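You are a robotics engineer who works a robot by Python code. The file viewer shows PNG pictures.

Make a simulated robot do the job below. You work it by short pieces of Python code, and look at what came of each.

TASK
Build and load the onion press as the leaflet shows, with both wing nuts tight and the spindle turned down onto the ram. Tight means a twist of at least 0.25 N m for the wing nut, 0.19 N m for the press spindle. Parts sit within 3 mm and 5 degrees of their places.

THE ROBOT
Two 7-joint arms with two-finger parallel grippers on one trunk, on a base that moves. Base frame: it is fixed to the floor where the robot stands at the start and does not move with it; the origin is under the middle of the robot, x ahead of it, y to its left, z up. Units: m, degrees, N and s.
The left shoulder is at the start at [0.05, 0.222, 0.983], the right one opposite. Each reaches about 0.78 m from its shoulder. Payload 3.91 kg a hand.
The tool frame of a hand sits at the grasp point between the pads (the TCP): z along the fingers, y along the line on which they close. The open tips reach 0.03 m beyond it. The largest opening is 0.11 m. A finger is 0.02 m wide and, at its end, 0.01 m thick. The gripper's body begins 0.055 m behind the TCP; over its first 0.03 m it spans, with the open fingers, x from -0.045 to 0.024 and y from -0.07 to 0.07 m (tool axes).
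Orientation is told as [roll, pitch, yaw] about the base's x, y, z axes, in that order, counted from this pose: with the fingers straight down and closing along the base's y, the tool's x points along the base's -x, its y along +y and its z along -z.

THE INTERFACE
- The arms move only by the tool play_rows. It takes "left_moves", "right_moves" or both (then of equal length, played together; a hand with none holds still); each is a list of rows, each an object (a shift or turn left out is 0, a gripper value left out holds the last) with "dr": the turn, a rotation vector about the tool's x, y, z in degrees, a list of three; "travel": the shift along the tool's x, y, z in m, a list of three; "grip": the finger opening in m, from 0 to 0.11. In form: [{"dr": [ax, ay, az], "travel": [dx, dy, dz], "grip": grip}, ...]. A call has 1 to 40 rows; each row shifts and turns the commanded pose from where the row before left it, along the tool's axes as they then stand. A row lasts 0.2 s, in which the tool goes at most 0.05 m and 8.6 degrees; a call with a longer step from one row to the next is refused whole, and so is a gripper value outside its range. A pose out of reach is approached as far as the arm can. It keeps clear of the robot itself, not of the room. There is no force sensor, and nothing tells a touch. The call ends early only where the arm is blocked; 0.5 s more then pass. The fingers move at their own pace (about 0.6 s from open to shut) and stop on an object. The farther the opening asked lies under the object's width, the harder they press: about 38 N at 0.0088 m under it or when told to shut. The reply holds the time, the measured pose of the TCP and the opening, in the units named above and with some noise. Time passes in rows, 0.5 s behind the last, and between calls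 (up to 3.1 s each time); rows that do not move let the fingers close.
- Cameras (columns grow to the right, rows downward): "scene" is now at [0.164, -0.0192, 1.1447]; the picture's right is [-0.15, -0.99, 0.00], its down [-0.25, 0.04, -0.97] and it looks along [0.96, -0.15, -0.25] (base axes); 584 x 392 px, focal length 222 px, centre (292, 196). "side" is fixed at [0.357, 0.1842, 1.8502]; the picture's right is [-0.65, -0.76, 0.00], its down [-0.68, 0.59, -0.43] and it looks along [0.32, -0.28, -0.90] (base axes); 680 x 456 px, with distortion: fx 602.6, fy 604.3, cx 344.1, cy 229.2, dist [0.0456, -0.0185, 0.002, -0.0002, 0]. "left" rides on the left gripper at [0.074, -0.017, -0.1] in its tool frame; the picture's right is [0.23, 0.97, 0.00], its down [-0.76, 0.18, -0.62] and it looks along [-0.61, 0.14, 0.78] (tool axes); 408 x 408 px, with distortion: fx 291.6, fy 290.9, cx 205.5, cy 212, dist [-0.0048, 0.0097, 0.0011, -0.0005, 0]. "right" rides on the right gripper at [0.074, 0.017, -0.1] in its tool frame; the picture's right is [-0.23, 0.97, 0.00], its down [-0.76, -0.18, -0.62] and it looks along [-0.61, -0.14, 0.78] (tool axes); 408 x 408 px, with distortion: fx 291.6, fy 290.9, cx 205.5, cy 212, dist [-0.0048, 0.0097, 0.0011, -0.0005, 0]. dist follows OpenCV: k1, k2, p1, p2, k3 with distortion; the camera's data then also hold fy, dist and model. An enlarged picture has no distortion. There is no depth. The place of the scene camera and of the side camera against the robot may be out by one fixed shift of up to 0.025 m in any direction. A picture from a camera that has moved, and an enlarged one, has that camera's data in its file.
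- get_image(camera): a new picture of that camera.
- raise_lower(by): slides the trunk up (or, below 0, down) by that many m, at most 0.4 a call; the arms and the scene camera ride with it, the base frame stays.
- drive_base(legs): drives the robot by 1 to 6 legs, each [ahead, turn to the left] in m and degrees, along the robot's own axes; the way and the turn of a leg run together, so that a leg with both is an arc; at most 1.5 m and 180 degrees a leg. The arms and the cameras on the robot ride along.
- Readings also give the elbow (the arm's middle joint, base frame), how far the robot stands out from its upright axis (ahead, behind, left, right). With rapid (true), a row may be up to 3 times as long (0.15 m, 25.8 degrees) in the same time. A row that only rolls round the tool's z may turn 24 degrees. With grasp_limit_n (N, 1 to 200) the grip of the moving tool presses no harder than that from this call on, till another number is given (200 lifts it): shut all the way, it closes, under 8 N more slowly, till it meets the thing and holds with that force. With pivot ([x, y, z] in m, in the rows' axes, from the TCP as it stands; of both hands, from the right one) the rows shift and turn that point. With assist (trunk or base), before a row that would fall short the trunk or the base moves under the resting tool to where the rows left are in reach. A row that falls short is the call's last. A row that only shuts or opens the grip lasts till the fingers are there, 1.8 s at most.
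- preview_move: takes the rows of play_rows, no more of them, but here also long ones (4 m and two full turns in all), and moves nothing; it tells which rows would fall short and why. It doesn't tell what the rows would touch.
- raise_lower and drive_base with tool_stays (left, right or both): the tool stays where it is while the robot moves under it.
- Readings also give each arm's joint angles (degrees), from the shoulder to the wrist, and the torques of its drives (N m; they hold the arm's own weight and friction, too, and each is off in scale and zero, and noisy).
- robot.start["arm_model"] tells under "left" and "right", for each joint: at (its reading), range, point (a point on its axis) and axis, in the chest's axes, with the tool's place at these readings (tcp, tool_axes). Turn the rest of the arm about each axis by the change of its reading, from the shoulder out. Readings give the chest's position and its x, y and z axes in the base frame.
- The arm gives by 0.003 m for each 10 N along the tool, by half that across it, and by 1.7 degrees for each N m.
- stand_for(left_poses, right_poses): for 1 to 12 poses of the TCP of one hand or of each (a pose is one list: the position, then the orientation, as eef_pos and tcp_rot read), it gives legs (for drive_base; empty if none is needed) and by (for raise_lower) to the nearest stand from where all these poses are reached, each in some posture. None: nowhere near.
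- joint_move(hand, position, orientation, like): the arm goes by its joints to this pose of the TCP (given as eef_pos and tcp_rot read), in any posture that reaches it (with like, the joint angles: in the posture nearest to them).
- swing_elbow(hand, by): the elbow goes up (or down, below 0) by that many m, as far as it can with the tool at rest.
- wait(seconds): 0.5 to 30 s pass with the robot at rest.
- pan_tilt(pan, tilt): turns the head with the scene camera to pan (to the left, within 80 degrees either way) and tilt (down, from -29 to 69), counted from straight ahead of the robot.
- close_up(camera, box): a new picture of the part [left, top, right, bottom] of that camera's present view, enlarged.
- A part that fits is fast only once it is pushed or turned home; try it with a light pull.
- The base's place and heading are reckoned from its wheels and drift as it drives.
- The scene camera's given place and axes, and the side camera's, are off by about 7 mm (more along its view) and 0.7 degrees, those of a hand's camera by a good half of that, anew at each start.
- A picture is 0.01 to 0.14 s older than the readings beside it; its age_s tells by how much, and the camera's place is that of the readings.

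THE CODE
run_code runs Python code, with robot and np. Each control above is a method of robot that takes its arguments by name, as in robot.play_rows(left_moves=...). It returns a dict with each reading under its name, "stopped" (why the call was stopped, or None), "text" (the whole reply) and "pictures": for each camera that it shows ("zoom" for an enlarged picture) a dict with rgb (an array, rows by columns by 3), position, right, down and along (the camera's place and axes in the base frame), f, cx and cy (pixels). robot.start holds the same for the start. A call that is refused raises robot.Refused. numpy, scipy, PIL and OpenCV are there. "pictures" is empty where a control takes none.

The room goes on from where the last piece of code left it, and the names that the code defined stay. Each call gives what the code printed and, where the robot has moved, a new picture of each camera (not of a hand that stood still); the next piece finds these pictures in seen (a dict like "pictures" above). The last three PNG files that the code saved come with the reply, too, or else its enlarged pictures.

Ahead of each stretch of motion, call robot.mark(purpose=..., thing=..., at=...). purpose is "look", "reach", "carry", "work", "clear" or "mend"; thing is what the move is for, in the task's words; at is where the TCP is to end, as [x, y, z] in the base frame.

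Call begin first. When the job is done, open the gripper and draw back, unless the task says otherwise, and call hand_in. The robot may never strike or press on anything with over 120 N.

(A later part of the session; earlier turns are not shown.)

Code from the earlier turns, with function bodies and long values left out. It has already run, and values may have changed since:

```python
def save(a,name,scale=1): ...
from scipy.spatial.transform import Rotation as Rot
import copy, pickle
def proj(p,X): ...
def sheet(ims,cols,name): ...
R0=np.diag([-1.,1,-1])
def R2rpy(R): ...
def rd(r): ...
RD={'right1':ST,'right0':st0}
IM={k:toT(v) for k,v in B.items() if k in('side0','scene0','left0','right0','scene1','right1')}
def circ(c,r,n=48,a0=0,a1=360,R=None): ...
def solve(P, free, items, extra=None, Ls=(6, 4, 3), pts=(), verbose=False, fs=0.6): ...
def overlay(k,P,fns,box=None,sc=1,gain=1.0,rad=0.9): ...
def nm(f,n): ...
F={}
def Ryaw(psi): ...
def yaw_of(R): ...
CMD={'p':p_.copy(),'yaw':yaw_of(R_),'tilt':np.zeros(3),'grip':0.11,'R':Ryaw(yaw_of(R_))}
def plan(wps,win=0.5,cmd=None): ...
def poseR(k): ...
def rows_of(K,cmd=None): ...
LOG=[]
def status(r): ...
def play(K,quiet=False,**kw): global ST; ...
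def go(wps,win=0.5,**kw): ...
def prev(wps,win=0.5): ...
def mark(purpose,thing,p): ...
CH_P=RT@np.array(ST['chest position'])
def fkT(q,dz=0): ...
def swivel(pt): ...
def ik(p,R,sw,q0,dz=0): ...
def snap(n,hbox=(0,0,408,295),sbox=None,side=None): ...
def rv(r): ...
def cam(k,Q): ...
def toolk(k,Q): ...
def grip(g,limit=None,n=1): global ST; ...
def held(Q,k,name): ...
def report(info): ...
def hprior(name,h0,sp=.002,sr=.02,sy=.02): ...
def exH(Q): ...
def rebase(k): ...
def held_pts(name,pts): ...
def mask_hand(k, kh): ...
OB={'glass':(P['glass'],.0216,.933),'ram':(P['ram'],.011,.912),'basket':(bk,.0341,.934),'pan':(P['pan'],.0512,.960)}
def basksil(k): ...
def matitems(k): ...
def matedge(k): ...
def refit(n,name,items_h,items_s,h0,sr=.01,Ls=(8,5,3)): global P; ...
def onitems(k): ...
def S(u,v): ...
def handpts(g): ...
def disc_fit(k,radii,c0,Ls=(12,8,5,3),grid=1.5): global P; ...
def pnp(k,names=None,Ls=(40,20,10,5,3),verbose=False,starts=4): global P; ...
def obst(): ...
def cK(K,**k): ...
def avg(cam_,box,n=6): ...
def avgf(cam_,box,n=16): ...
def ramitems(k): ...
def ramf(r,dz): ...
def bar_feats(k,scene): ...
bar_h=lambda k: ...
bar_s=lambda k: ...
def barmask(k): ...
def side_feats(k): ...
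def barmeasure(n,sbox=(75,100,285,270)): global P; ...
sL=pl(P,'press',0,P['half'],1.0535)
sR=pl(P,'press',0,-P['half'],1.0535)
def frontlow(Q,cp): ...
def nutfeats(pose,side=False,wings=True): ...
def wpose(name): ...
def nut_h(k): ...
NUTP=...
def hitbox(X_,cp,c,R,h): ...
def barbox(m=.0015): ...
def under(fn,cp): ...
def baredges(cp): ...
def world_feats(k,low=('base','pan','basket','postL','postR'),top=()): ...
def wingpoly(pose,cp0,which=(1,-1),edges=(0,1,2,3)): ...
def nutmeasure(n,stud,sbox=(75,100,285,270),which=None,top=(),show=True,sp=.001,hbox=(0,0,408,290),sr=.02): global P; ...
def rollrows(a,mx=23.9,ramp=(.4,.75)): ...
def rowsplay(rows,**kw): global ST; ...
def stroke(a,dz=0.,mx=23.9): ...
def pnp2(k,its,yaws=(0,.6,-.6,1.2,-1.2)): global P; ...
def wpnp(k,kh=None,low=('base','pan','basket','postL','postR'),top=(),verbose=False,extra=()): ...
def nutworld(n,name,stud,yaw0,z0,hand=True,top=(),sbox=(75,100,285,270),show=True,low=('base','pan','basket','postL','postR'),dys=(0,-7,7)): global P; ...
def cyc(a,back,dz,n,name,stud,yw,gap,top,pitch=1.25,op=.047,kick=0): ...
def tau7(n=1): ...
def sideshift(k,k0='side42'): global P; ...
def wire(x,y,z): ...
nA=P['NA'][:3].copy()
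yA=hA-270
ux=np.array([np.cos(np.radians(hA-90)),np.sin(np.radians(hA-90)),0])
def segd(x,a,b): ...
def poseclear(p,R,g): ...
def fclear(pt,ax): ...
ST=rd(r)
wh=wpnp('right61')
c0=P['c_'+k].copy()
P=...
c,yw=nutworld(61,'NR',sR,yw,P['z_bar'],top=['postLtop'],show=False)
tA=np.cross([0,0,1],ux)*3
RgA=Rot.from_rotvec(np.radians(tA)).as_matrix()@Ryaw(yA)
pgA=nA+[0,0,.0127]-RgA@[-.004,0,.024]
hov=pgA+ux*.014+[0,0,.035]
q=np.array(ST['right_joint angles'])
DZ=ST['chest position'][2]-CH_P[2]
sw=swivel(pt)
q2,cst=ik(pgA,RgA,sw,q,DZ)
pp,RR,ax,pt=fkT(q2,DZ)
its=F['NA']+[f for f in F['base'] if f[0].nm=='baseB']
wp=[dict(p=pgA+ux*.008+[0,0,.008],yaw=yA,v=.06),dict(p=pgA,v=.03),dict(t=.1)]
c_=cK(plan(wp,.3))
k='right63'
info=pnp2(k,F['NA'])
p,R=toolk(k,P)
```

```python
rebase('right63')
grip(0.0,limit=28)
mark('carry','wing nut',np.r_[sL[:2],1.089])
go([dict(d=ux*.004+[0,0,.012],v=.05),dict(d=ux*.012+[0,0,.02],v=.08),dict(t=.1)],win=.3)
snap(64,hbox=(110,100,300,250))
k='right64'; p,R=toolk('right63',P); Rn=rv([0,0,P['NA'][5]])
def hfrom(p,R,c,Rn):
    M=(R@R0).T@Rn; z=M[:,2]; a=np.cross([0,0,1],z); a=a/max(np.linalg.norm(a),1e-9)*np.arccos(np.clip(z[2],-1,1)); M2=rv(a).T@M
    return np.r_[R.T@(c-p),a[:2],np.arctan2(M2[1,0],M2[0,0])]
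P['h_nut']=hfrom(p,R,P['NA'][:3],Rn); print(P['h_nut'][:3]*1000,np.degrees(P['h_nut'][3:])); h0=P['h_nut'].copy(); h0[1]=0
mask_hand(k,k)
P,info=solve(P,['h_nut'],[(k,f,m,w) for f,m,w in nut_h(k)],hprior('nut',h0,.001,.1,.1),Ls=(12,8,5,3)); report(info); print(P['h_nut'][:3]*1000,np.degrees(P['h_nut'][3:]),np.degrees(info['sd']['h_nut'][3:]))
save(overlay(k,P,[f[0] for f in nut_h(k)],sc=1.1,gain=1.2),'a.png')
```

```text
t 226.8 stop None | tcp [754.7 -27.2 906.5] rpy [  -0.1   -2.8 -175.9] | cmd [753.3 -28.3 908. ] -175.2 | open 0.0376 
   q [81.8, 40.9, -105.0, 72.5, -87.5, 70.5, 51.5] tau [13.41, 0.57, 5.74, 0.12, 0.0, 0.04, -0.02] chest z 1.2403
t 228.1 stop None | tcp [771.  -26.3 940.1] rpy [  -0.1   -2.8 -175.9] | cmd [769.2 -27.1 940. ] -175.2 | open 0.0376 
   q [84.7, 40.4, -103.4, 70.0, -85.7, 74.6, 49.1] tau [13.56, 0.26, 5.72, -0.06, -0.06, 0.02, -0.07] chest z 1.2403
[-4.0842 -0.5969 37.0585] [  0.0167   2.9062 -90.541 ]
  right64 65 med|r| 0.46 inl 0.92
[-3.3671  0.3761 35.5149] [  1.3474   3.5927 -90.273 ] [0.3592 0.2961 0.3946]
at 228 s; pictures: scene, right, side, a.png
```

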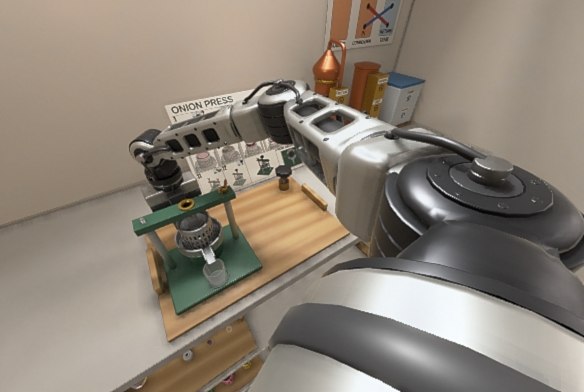

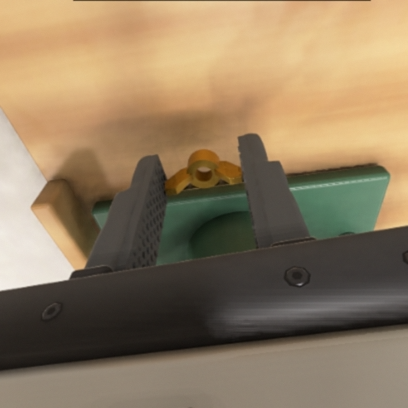

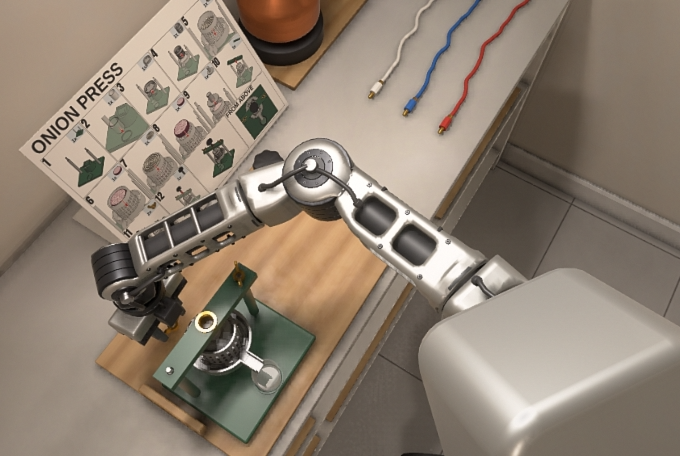

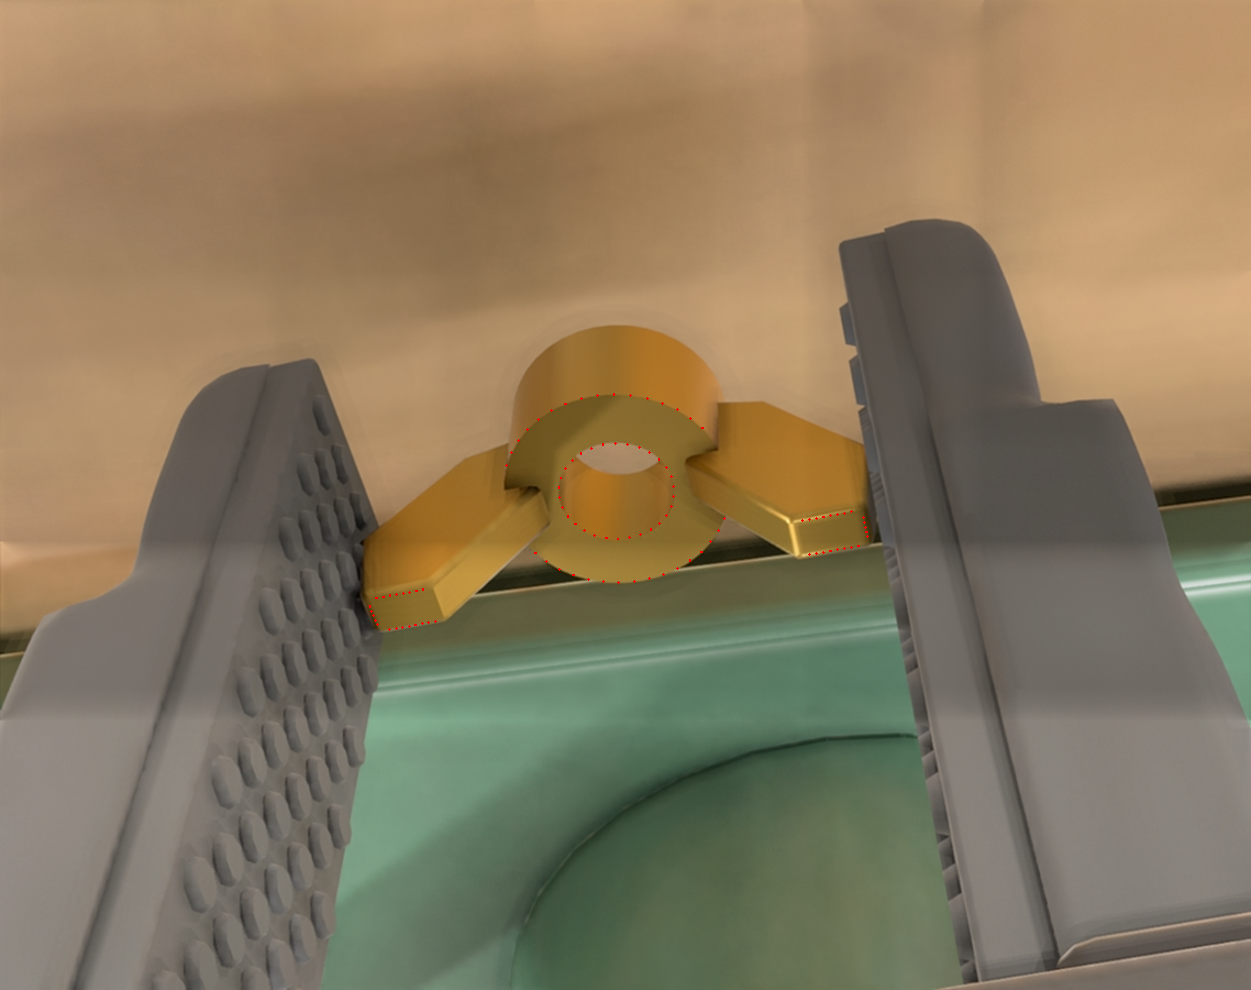

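```python
P['h_nut']=np.r_[-.0039,.0001,.0365,np.radians([.5,3.1,-90.3])]
HELD=held_pts('nut',NUTP)
def upright(yaw,c,name='nut'):
    """TCP pose (p, tilt) for tool yaw so that the held part stands upright with its origin at c"""
    h=P['h_'+name]; z=Ryaw(yaw)@R0@rv([h[3],h[4],0])@[0,0,1.]; a=np.cross(z,[0,0,1.]); t=np.degrees(a/max(np.linalg.norm(a),1e-12)*np.arccos(np.clip(z[2],-1,1)))
    R=Rot.from_rotvec(np.radians(t)).as_matrix()@Ryaw(yaw); return np.array(c)-R@h[:3],t
pL,tL=upright(-30,sL+[0,0,.006]); print(pL,tL)
wp=[dict(p=[.78,-.015,1.03],v=.15),dict(p=[.765,.0,1.112],yaw=-135,v=.15),dict(p=np.r_[pL[:2],1.115],yaw=-50,tilt=tL,v=.15),dict(p=pL,yaw=-30,v=.05),dict(t=.2)]
c_=cK(plan(wp)); print({k:v for k,v in c_.items() if 'bar' not in k},min(v for k,v in c_.items() if 'bar' in k)); prev(wp)
assert min(c_.values())>=5
go(wp)
snap(65,hbox=(0,0,408,290),sbox=(100,140,290,320))
NUTS=[sR]
c,R=nutmeasure(65,sL,sp=.0015,sr=.03)
save(overlay('right65',P,[f[0] for f in world_feats('right65')+nut_h('right65')+F['postLtop']],sc=.55),'b.png')
```

```text
[0.6679 0.0404 1.0957] [-1.983  -2.4347  0.    ]
{'postL': 38, 'studL': 19, 'pan': 36, 'basket': 22, 'held-postL': 30, 'held-studL': 7, 'held-pan': 32} 14
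25 rows; every row is in reach
t 233.3 stop None | tcp [ 671.4   41.6 1094.5] rpy [ -0.5  -3.2 -31.1] | cmd [ 667.9   40.4 1095.7] -30.0 | open 0.0376 
   q [98.4, 39.7, -93.4, 97.3, -86.1, 92.8, -67.7] tau [12.12, -0.89, 6.39, -0.65, -0.08, 0.02, -0.01] chest z 1.242
  right65 228 med|r| 0.31 inl 0.88
   c [1.5  0.78 0.56] [-0.06  0.11 -0.06]
right65 tool [ 668.58   40.98 1095.09] minus cmd [ 0.7   0.62 -0.64] rot [-0.61 -3.32 -0.52]
  scene65 473 med|r| 0.16 inl 0.97
  right65 88 med|r| 0.33 inl 0.91
  scene65 31 med|r| 0.28 inl 1.00
in hand [-3.36  0.43 35.49] [  1.6   3.3 -89.7] | nut - stud top [0.4  1.03 6.36] gap to bar 14.10 rot [   0.     1.  -120.2]
at 233 s; pictures: scene, right, side, a.png, b.png
```

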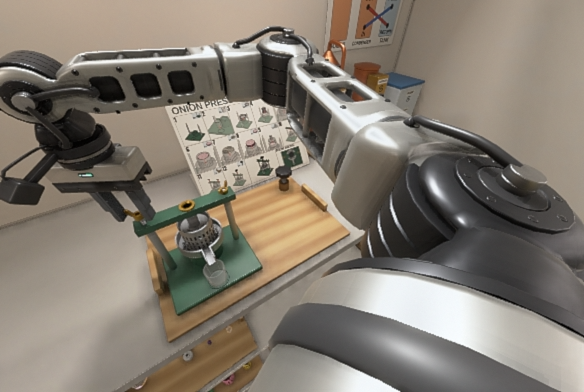

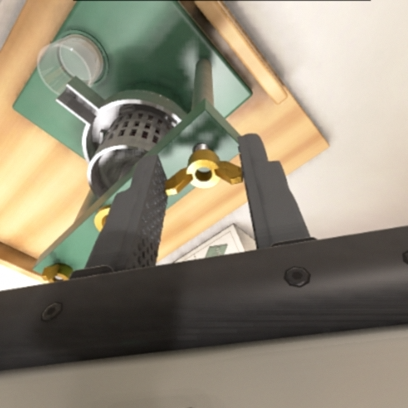

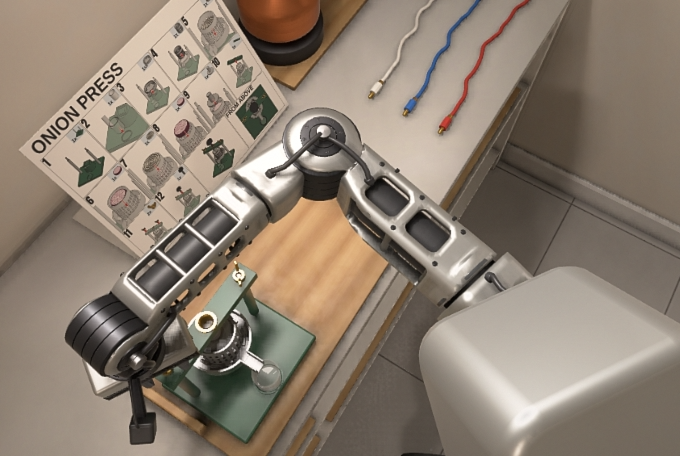

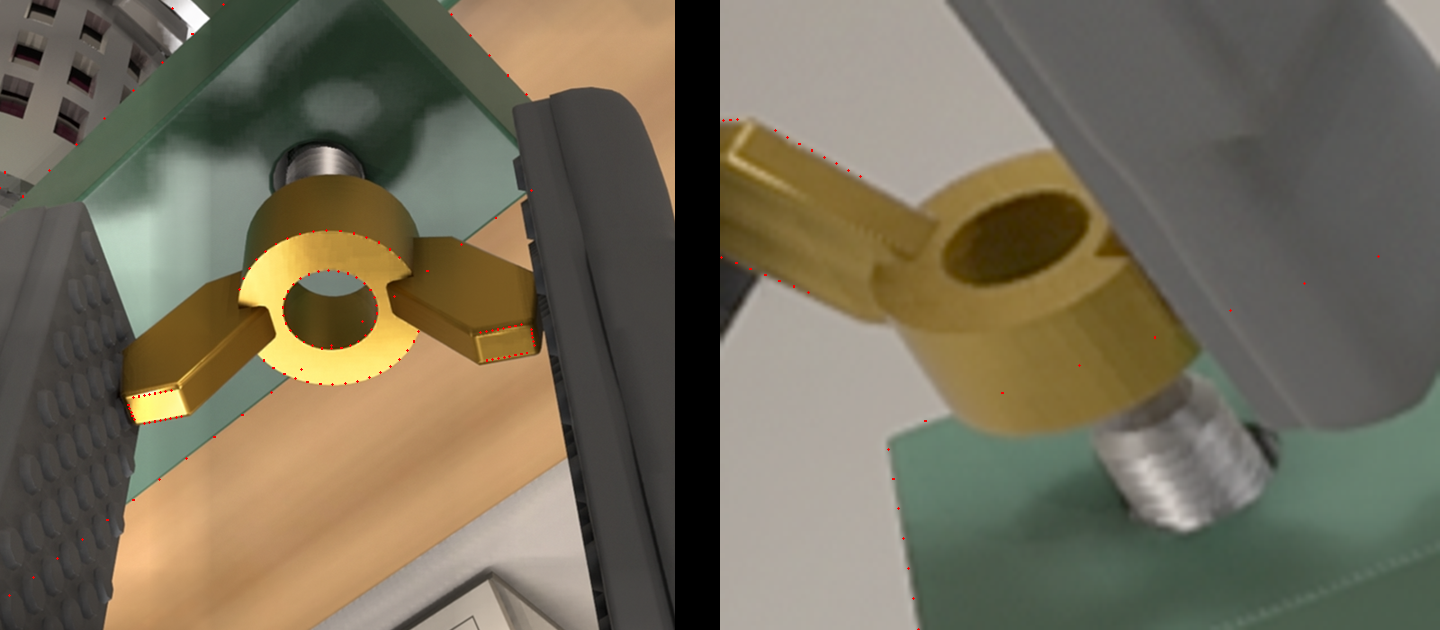

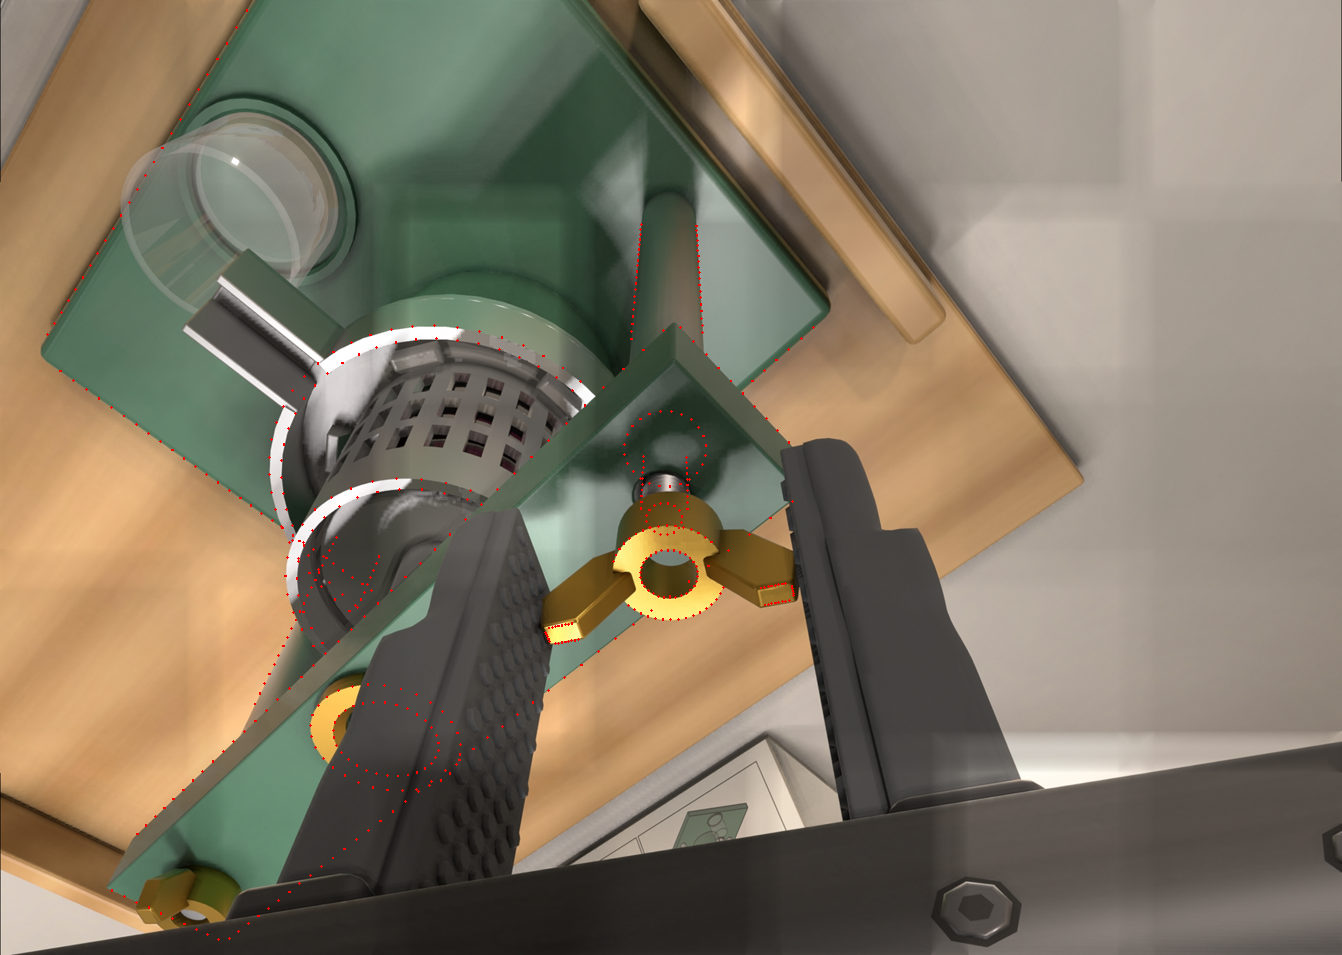

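```python
def nutscene_feats(pose,k,ks):
    cp=cam(ks,P)['position']; p,R=toolk(k,P); g=max(RD[k]['right_opening'],.017); its=[]
    c,Rn=pose(P); v_=Rn.T@(cp-c); a0=np.degrees(np.arctan2(v_[1],v_[0]))
    def bot(Q,c_):
        c,Rn=pose(Q); return circ(c,Q['nd'][1],14,a0-65,a0+65,R=Rn)
    for f,m,w in wingpoly(pose,cp)+nutfeats(pose,wings=False)+[(nm(bot,'hub bottom'),'e',.7)]:
        X_=f(P,cp)[0]; hid=np.zeros(len(X_),bool)
        for s_ in(1,-1): hid|=hitbox(X_,cp,p+R@[0,s_*(g/2+.0075),-.012],R,np.array([.0117,.0085,.043]))
        if (~hid).sum()>=(len(X_) if len(X_)<10 else 6): its.append((nm(lambda Q,c_,f=f,kp=~hid:tuple(a[kp] for a in f(Q,c_)),f.nm),m,w))
    return its
def nutmeasure(n,stud,sbox=(100,140,290,320),top=(),show=True,sp=.001,hbox=(0,0,408,290),sr=.02):
    global P
    k='right%d'%n; ks='scene%d'%n
    if k not in IM: snap(n,hbox=hbox,sbox=sbox)
    wh=wpnp(k); ws=wpnp(ks,top=top); h0=P['h_nut'].copy()
    pose=lambda Q:held(Q,k,'nut'); its=nutscene_feats(pose,k,ks)
    m0=IM[ks]['mask'].copy(); IM[ks]['mask']=np.zeros_like(m0)
    P,info=solve(P,['h_nut'],[(k,f,m,w) for f,m,w in nut_h(k)]+[(ks,f,m,w*2) for f,m,w in its],hprior('nut',h0,sp,sr,.1),Ls=(10,8,5,3)); report(info); IM[ks]['mask']=m0
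    c,R=held(P,k,'nut'); print('in hand',np.round(P['h_nut'][:3]*1000,2),np.degrees(P['h_nut'][3:]).round(1),'| nut - stud top',np.round((c-stud)*1000,2),'gap to bar %.2f'%((c[2]-P['z_bar'])*1000),'rot',Rot.from_matrix(R).as_euler('xyz',degrees=True).round(1),'axis lean',np.degrees(R[:2,2]).round(1))
    if show:
        u_=proj(cam(ks,P),c+[0,0,.008])[0]; b=overlay(ks,P,[f[0] for f in its+ws],box=(u_[0]-90,u_[1]-75,u_[0]+90,u_[1]+75),sc=4.2,gain=1.6)
        a=overlay(k,P,[f[0] for f in wh+nut_h(k)],box=(850,700,1600,1400),sc=.9); sheet([a,b],2,'a.png')
    return c,R
c,R=nutmeasure(65,sL,sp=.0015,sr=.03)
p,Rt=toolk('right65',P); print(R2rpy(Rt),R2rpy(CMD['R']))
```

```text
right65 226 med|r| 0.31 inl 0.88
   c [1.49 0.78 0.56] [-0.06  0.11 -0.06]
right65 tool [ 668.57   40.98 1095.09] minus cmd [ 0.69  0.62 -0.64] rot [-0.61 -3.32 -0.52]
  scene65 473 med|r| 0.15 inl 0.97
  right65 88 med|r| 0.31 inl 0.94
  scene65 67 med|r| 0.19 inl 0.97
in hand [-3.39  0.43 35.52] [  1.7   3.1 -89.7] | nut - stud top [0.44 1.02 6.33] gap to bar 14.07 rot [   0.2    1.1 -120.2] axis lean [-0.7 -0.8]
[ -0.6129  -3.3197 -30.5159] [ -0.5005  -3.1    -29.9865]
at 233 s; pictures: a.png
```

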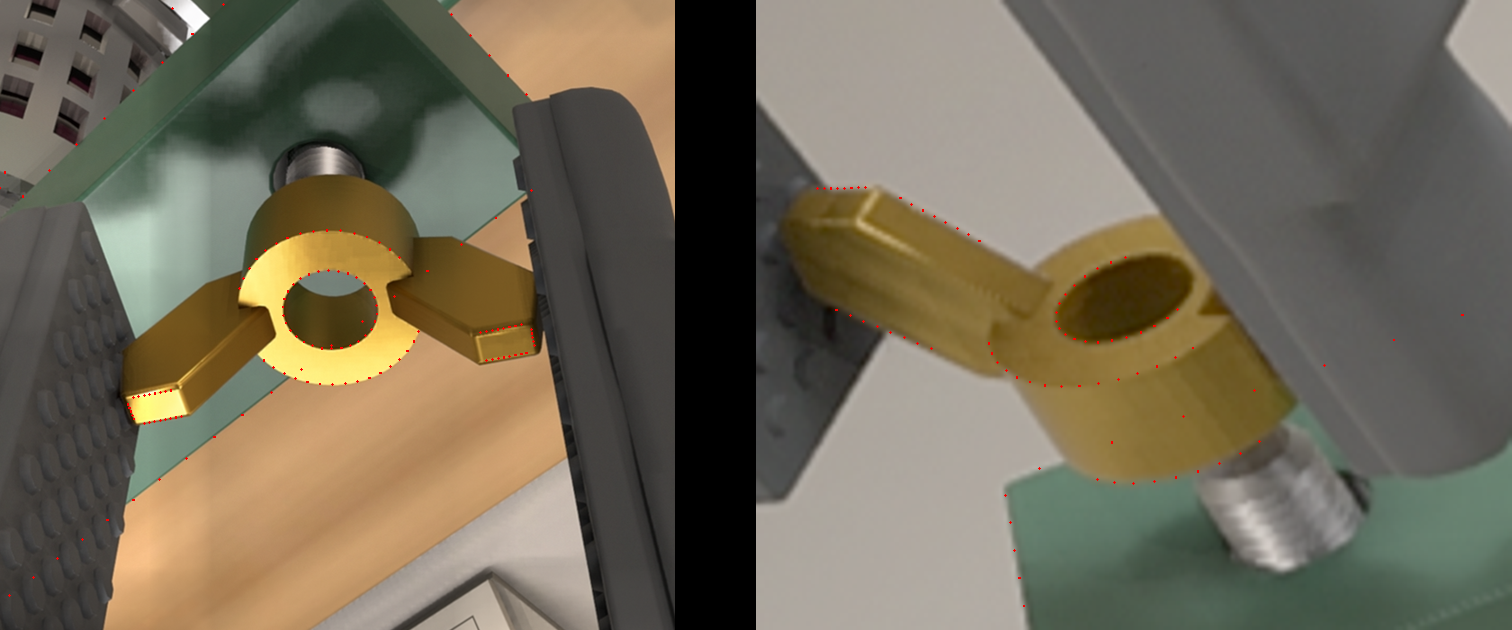

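```python
rebase('right65'); y_=CMD['yaw']
p1,t1=upright(y_,sL+[0,0,.002]); p2,t2=upright(y_,sL+[0,0,-.003])
go([dict(p=p1,tilt=t1,v=.015),dict(p=p2,v=.012),dict(t=.2)],win=.2)
c,R=nutmeasure(66,sL,sp=.001,sr=.05)
```

```text
t 234.6 stop None | tcp [ 671.3   41.6 1087.2] rpy [ -1.6  -3.2 -30.9] | cmd [ 668.6   40.5 1085.8] -30.5 | open 0.0376 
   q [97.6, 39.2, -93.9, 96.8, -86.4, 92.9, -67.8] tau [11.07, -1.17, 5.62, -0.33, 0.08, -0.16, -0.05] chest z 1.2421
  right66 219 med|r| 0.38 inl 0.98
   c [ 2.15  2.43 -0.03] [-0.15  0.09 -0.05]
right66 tool [ 668.55   40.44 1087.25] minus cmd [-0.01 -0.02  1.47] rot [-1.64 -3.32  0.03]
  scene66 473 med|r| 0.16 inl 0.97
  right66 88 med|r| 0.27 inl 0.95
  scene66 66 med|r| 0.16 inl 0.97
in hand [-3.37  0.43 35.56] [  1.6   3.5 -89.8] | nut - stud top [ 0.07 -0.06 -1.55] gap to bar 6.18 rot [  -0.2   -0.  -120.3] axis lean [ 0.1 -0.1]
at 235 s; pictures: scene, right, side, a.png
```

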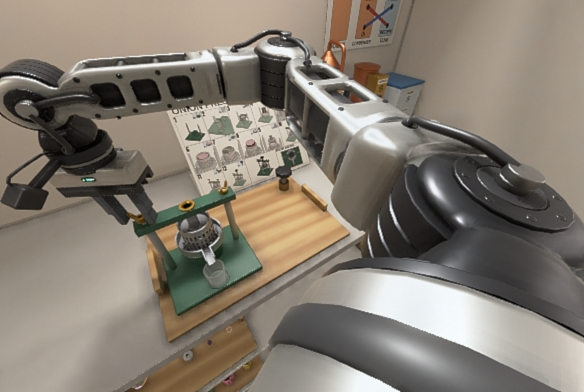

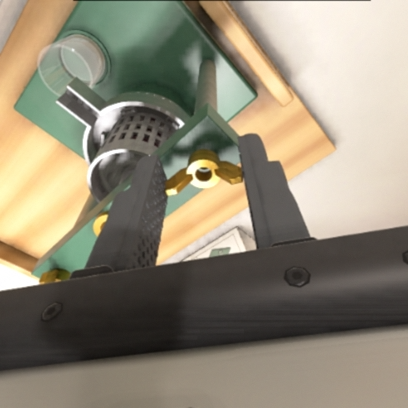

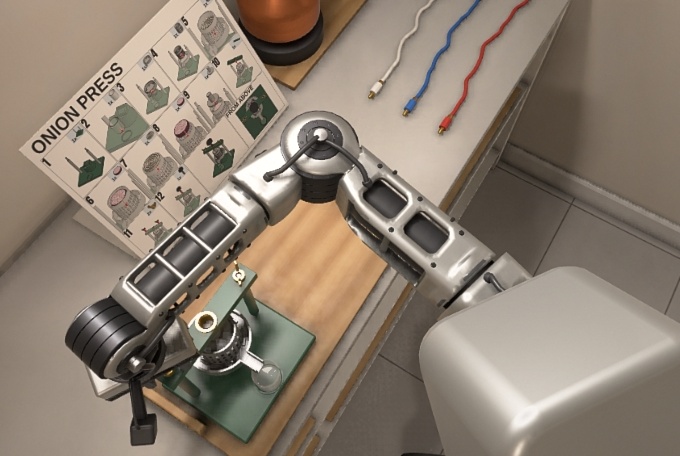

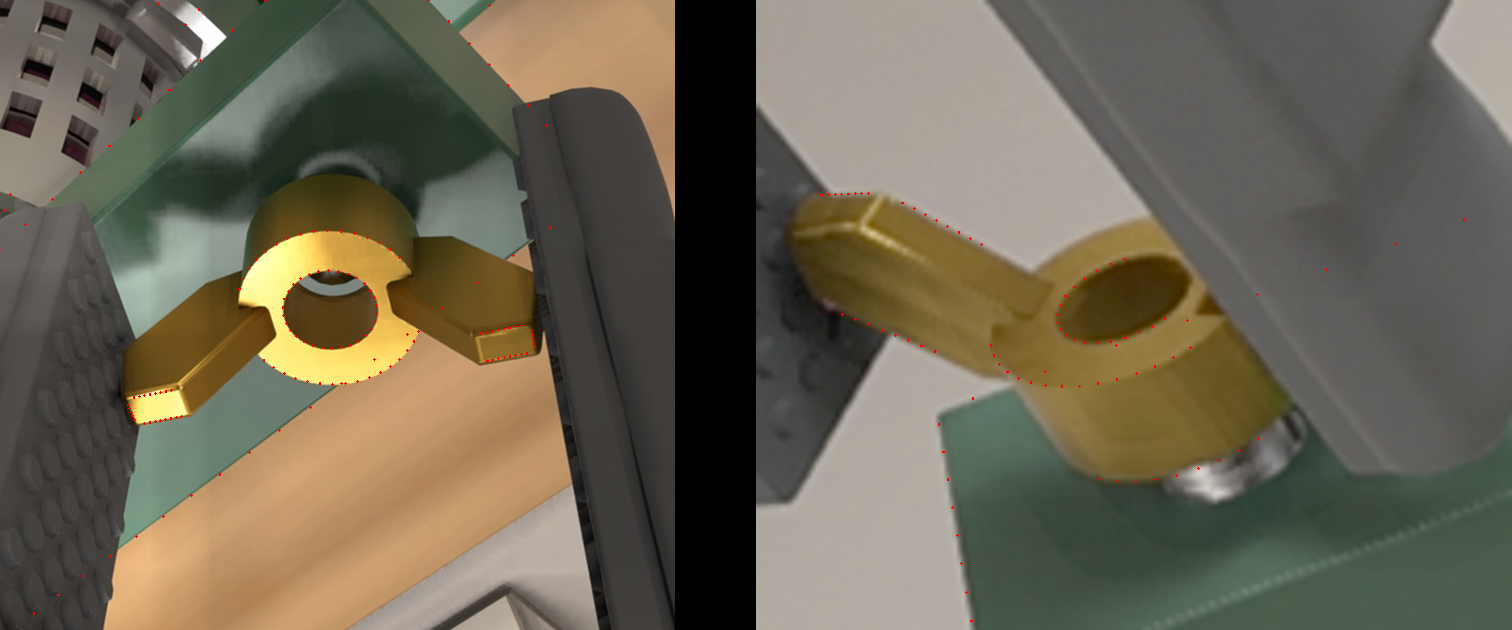

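```python
mark('work','wing nut',np.r_[sL[:2],1.078])
y_=CMD['yaw']; steps=np.r_[3,6,[8.4]*25,6]; ths=np.cumsum(steps); print(ths[-1])
K=[]
for th in ths:
    p_,t_=upright(y_-th,sL+[0,0,-.0036-.00125*th/360]); K.append(np.r_[p_,y_-th,CMD['grip'],t_])
K=np.array(K); c_=cK(K); print({k:v for k,v in c_.items() if 'bar' not in k and 'held' not in k},min(v for k,v in c_.items() if 'bar' in k and 'held' not in k))
print(robot.preview_move(right_moves=rows_of(K))['text'])
play(K)
c,R=nutmeasure(67,sL,sp=.001,sr=.05)
```

```text
225.00000000000009
{'postL': 27, 'studL': 15} 7
every row is in reach
t 240.6 stop None | tcp [ 674.7   33.  1086.1] rpy [ -1.8  -3.2 104.2] | cmd [ 673.7   31.8 1084.4] -255.5 | open 0.0376 
   q [105.2, 43.7, -103.1, 98.9, -79.8, 82.2, 153.3] tau [11.08, -1.92, 5.88, 0.86, 0.57, -0.5, 0.01] chest z 1.2368
  right67 111 med|r| 0.38 inl 0.95
   c [ 0.33  0.54 -0.97] [0.21 0.1  0.5 ]
right67 tool [ 673.88   31.71 1086.32] minus cmd [ 0.21 -0.04  1.92] rot [-1.81 -3.41  0.94]
  scene67 475 med|r| 0.15 inl 0.97
  right67 88 med|r| 0.33 inl 0.91
  scene67 11 med|r| 0.04 inl 1.00
in hand [-3.24  0.44 35.43] [  1.6   4.  -90.7] | nut - stud top [ 0.26 -0.2  -2.35] gap to bar 5.39 rot [-0.6 -0.2 14.7] axis lean [-0.4  0.6]
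at 241 s; pictures: scene, right, side, a.png
```

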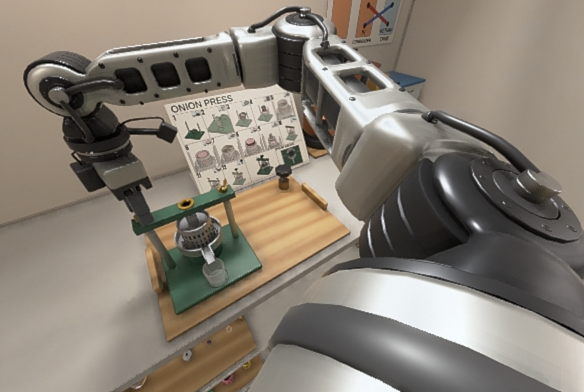

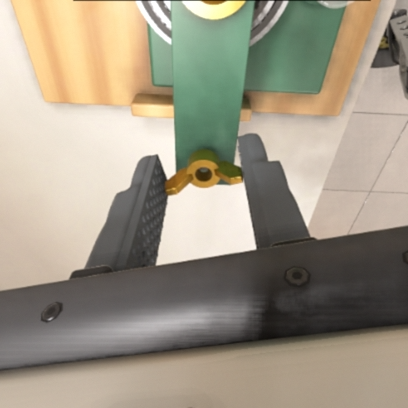

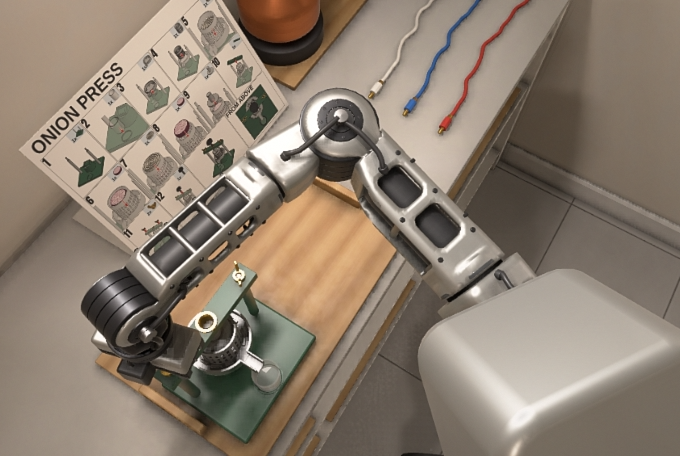

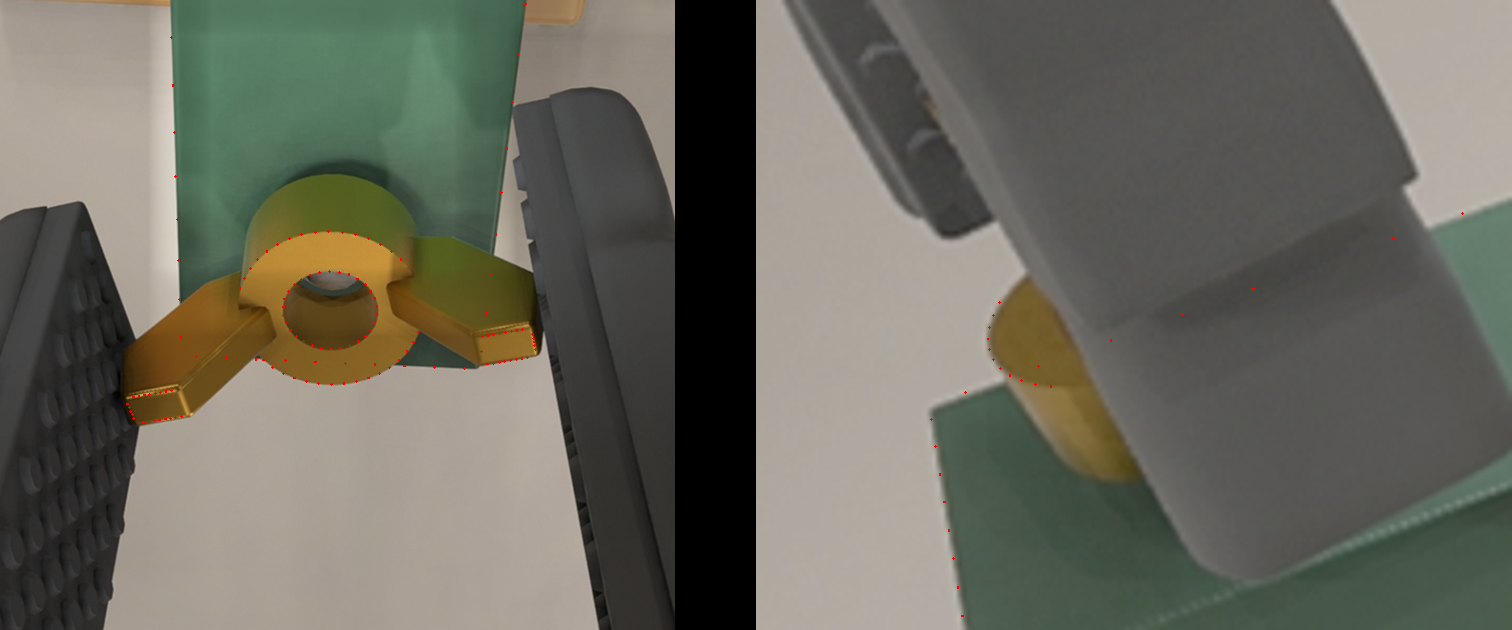

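```python
HELD=None; NUTS=[sR,sL]; ywL=-345.3; NL2=[(-120.3,6.18),(-345.3,5.39)]
y_=CMD['yaw']; p_=CMD['p'].copy(); t_=CMD['tilt'].copy(); pc=np.r_[sL[:2]+[-.0001,0],1.0805]
K=np.array([np.r_[p_+(pc-p_)*s_,y_+a,.052,t_*(1-s_)] for s_,a in((.3,4),(.7,11.5),(1,19.5))])
grip(.052,limit=200)
rows=rows_of(K); CMD.update(p=K[-1][:3].copy(),yaw=float(K[-1][3]),tilt=np.zeros(3),R=poseR(K[-1]))
rest=34.5-CMD['yaw']; more=rollrows(-(rest-8.5),ramp=(.72,))+[{'dr':[0,0,-8.5]}]
r=robot.play_rows(right_moves=rows+more); ST=rd(r); CMD['yaw']=34.5; CMD['R']=Ryaw(34.5); LOG.append((copy.deepcopy(CMD),ST)); status(r)
SB=(100,140,290,320)
c,ywL=nutworld(68,'NLf',sL,ywL,P['z_bar']+.0054,sbox=SB); NL2.append((ywL,(c[2]-P['z_bar'])*1000))
```

```text
t 241.2 stop None | tcp [ 674.4   33.5 1085.5] rpy [ -1.4  -3.5 104.3] | cmd [ 673.7   31.8 1084.4] -255.5 | open 0.0517 
   q [104.9, 43.8, -103.0, 98.9, -79.5, 82.0, 153.2] tau [11.5, -1.22, 6.58, -0.84, -0.03, -0.04, -0.04] chest z 1.2368
t 244.8 stop None | tcp [ 674.6   38.6 1082.3] rpy [ 0.1  0.  34.3] | cmd [ 672.8   37.2 1080.5] 34.5 | open 0.0517 
   q [95.6, 41.4, -92.4, 96.4, -85.7, 90.7, -135.5] tau [11.98, -0.53, 6.47, -0.4, -0.08, 0.05, -0.07] chest z 1.2432
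  right68 211 med|r| 0.38 inl 0.97
   c [ 0.88  3.25 -1.08] [ 0.04  0.09 -1.12]
right68 tool [ 672.88   37.36 1080.75] minus cmd [0.12 0.12 0.25] rot [ 0.06 -0.16 -0.7 ]
  scene68 465 med|r| 0.15 inl 0.97
  right68 94 med|r| 0.58 inl 0.82
  scene68 124 med|r| 0.29 inl 0.96
nut - stud [ 0.21 -0.04] gap 5.29 heading -345.4 | o -19.2 tool-stud [0.02 0.12] tips over bar 5.0
at 245 s; pictures: scene, right, side, a.png
```

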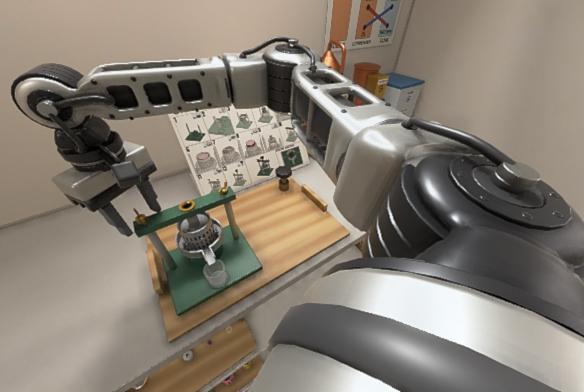

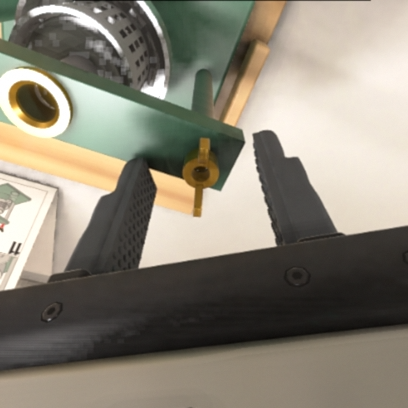

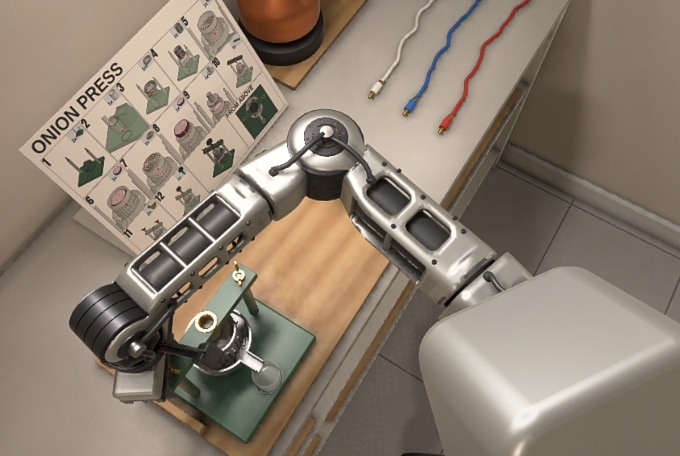

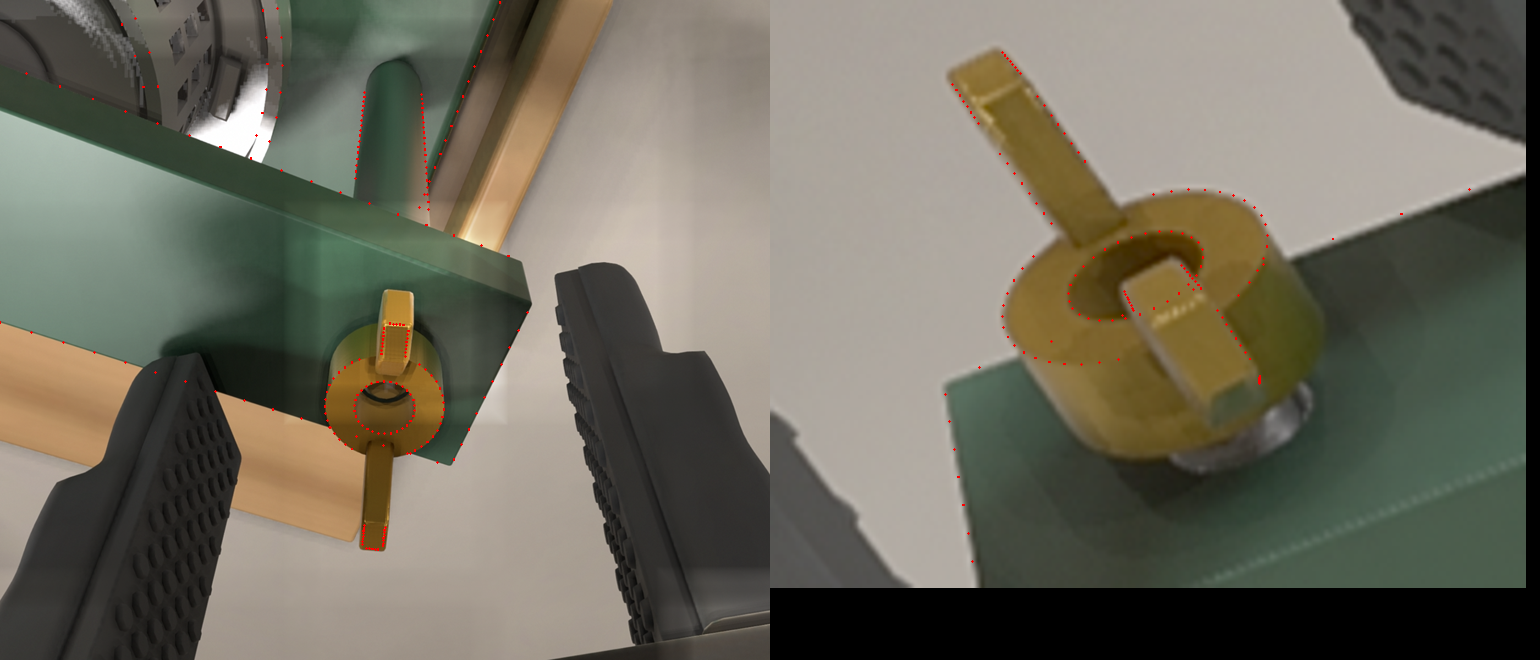

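```python
def cycL(a,back,dz,n,yw,gap,kick=0):
    rowsplay([{'grip':0.0}]+stroke(a,dz))
    rowsplay([{'grip':.047}]+stroke(-back))
    c,yw=nutworld(n,'NLf',sL,yw-a-kick,P['z_bar']+(gap-(a+kick)/360*1.25)/1000,sbox=SB); NL2.append((yw,(c[2]-P['z_bar'])*1000)); return yw,NL2[-1][1]
ywL,gap=cycL(300,330,.0006,69,ywL,5.29)
assert 3.9<gap<4.6
ywL,gap=cycL(330,330,.0006,70,ywL,gap)
print(NL2)
```

```text
t 248.6 stop None | tcp [ 674.5   39.5 1078.5] rpy [ 0.1  0.  94.3] | cmd [ 672.8   37.2 1079.9] -265.5 | open 0.0147 
   q [103.9, 40.3, -103.6, 96.1, -79.8, 84.5, 163.7] tau [12.43, -2.44, 6.61, -0.21, 0.43, -0.44, 0.04] chest z 1.2404
t 252.7 stop None | tcp [ 674.1   39.6 1081. ] rpy [ 0.1 -0.1 64.4] | cmd [ 672.8   37.2 1079.9] 64.5 | open 0.0469 
   q [97.2, 41.3, -94.3, 96.4, -84.5, 89.7, -165.5] tau [12.33, -0.05, 6.43, -0.1, -0.07, 0.08, 0.01] chest z 1.2408
  right69 132 med|r| 0.36 inl 0.98
   c [1.59 1.7  0.73] [ 0.25 -0.05 -0.11]
right69 tool [ 672.62   37.67 1081.43] minus cmd [-0.13  0.43  1.53] rot [ 0.09 -0.35  0.24]
  scene69 462 med|r| 0.16 inl 0.97
  right69 90 med|r| 0.41 inl 0.79
  scene69 86 med|r| 0.13 inl 0.95
nut - stud [0.3  0.06] gap 4.16 heading -646.2 | o 9.1 tool-stud [-0.23  0.43] tips over bar 5.7
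t 256.7 stop None | tcp [ 675.3   36.9 1077.8] rpy [ 0.   0.3 93.9] | cmd [ 672.8   37.2 1079.3] -265.5 | open 0.015 
   q [104.1, 40.2, -103.8, 96.1, -79.8, 84.7, 164.2] tau [12.31, -2.0, 6.54, -0.49, 0.32, -0.36, 0.02] chest z 1.2393
t 260.7 stop None | tcp [ 675.6   38.5 1079.4] rpy [ 0.3  0.  64.6] | cmd [ 672.8   37.2 1079.3] 64.5 | open 0.0469 
   q [95.3, 41.1, -92.1, 96.0, -85.7, 90.9, -165.8] tau [12.27, -0.91, 6.45, -0.28, -0.08, 0.08, 0.03] chest z 1.2427
  right70 129 med|r| 0.34 inl 0.96
   c [ 0.9   0.48 -1.02] [ 0.14  0.02 -0.36]
right70 tool [ 673.56   37.95 1080.1 ] minus cmd [0.81 0.71 0.8 ] rot [ 0.15 -0.15  0.15]
  scene70 462 med|r| 0.16 inl 0.97
  right70 95 med|r| 0.43 inl 0.85
  scene70 86 med|r| 0.17 inl 1.00
nut - stud [0.28 0.03] gap 3.11 heading -964.6 | o 50.7 tool-stud [0.71 0.71] tips over bar 4.3
[(-120.3, 6.18), (-345.3, 5.39), (np.float64(-345.4070144578007), np.float64(5.291780733426288)), (np.float64(-646.1607807901383), np.float64(4.155105063657238)), (np.float64(-964.6320880681556), np.float64(3.1139331904825873))]
at 261 s; pictures: scene, right, side, a.png
```

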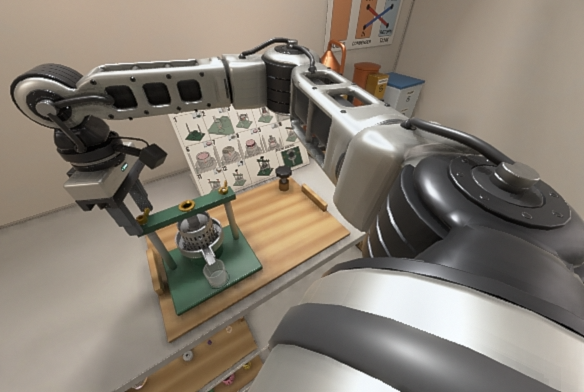

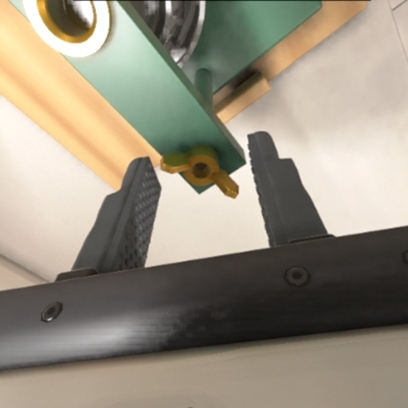

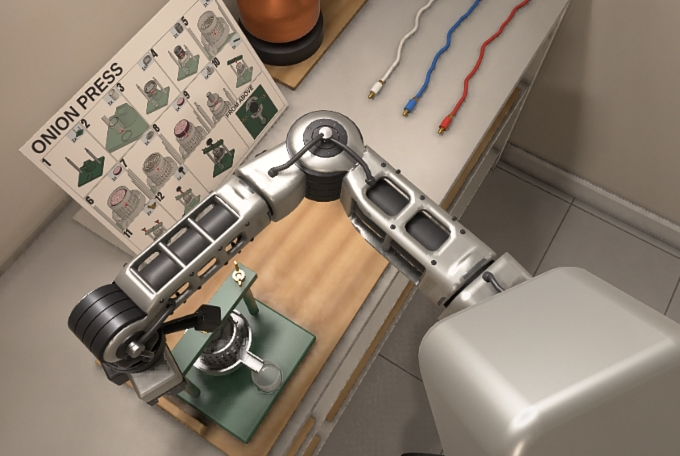

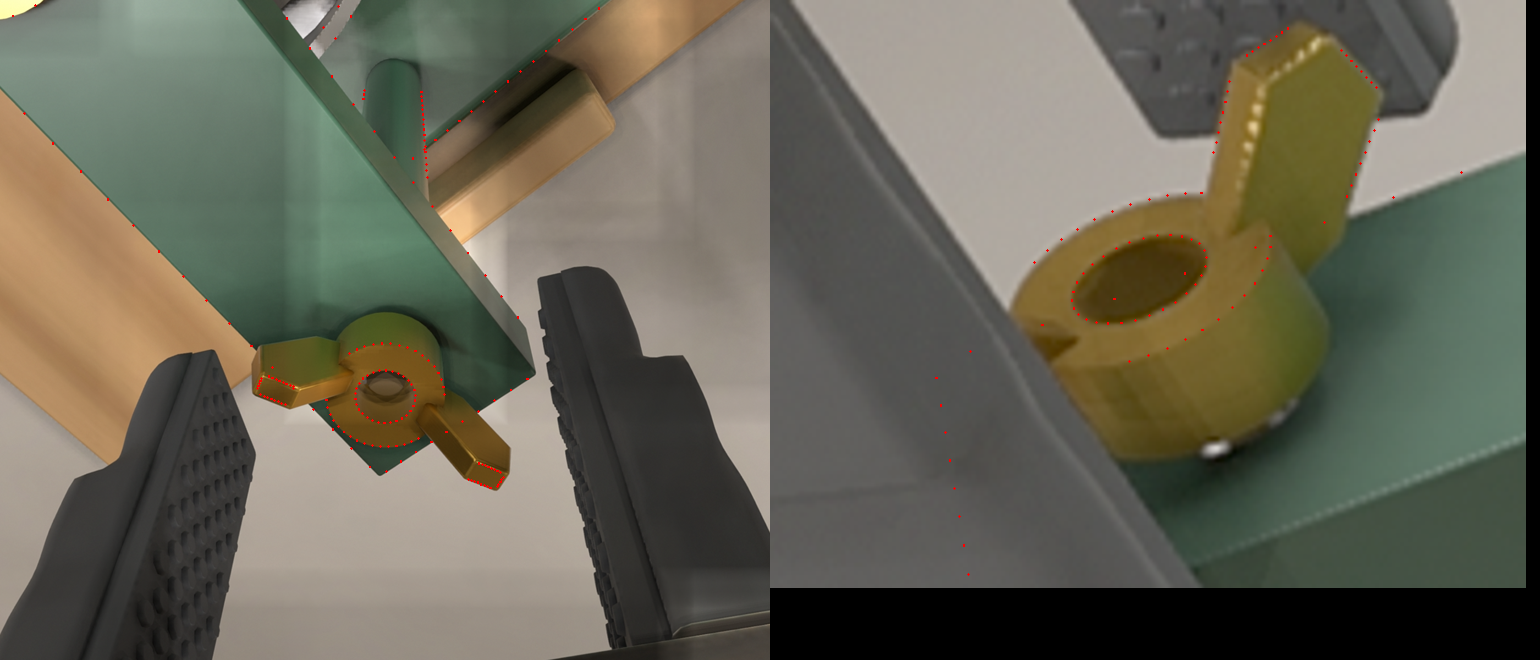

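```python
rowsplay([{'grip':0.0}])
if ST['right_opening']<.018:
    rowsplay(stroke(330,.0008))
    c,ywL=nutworld(71,'NLf',sL,ywL-356,P['z_bar']+.0019,sbox=SB); NL2.append((ywL,(c[2]-P['z_bar'])*1000))
```

```text
t 261.3 stop None | tcp [ 675.8   38.4 1079.3] rpy [ 0.2  0.1 64.2] | cmd [ 672.8   37.2 1079.3] 64.5 | open 0.015 
   q [95.3, 41.1, -92.2, 96.0, -85.8, 91.0, -165.4] tau [12.44, -0.86, 6.54, 0.15, 0.05, -0.01, 0.03] chest z 1.2427
t 265.0 stop None | tcp [ 675.2   38.8 1077.5] rpy [-0.2 -0.2 94.1] | cmd [ 672.8   37.2 1078.5] -265.5 | open 0.0149 
   q [103.8, 40.3, -104.0, 96.3, -80.1, 83.8, 164.1] tau [12.39, -0.88, 6.22, -0.35, 0.06, 0.12, -0.02] chest z 1.2439
  right71 81 med|r| 0.23 inl 0.95
   c [ 1.42  1.24 -0.07] [ 0.24  0.08 -0.02]
right71 tool [ 673.03   38.14 1078.38] minus cmd [ 0.28  0.9  -0.12] rot [-0.06 -0.38 -0.01]
  scene71 473 med|r| 0.18 inl 0.96
  right71 28 med|r| 0.41 inl 0.93
  scene71 32 med|r| 0.14 inl 1.00
nut - stud [0.21 0.02] gap 1.81 heading -1320.5 | o 25.0 tool-stud [0.18 0.9 ] tips over bar 2.6
at 265 s; pictures: scene, right, side, a.png
```

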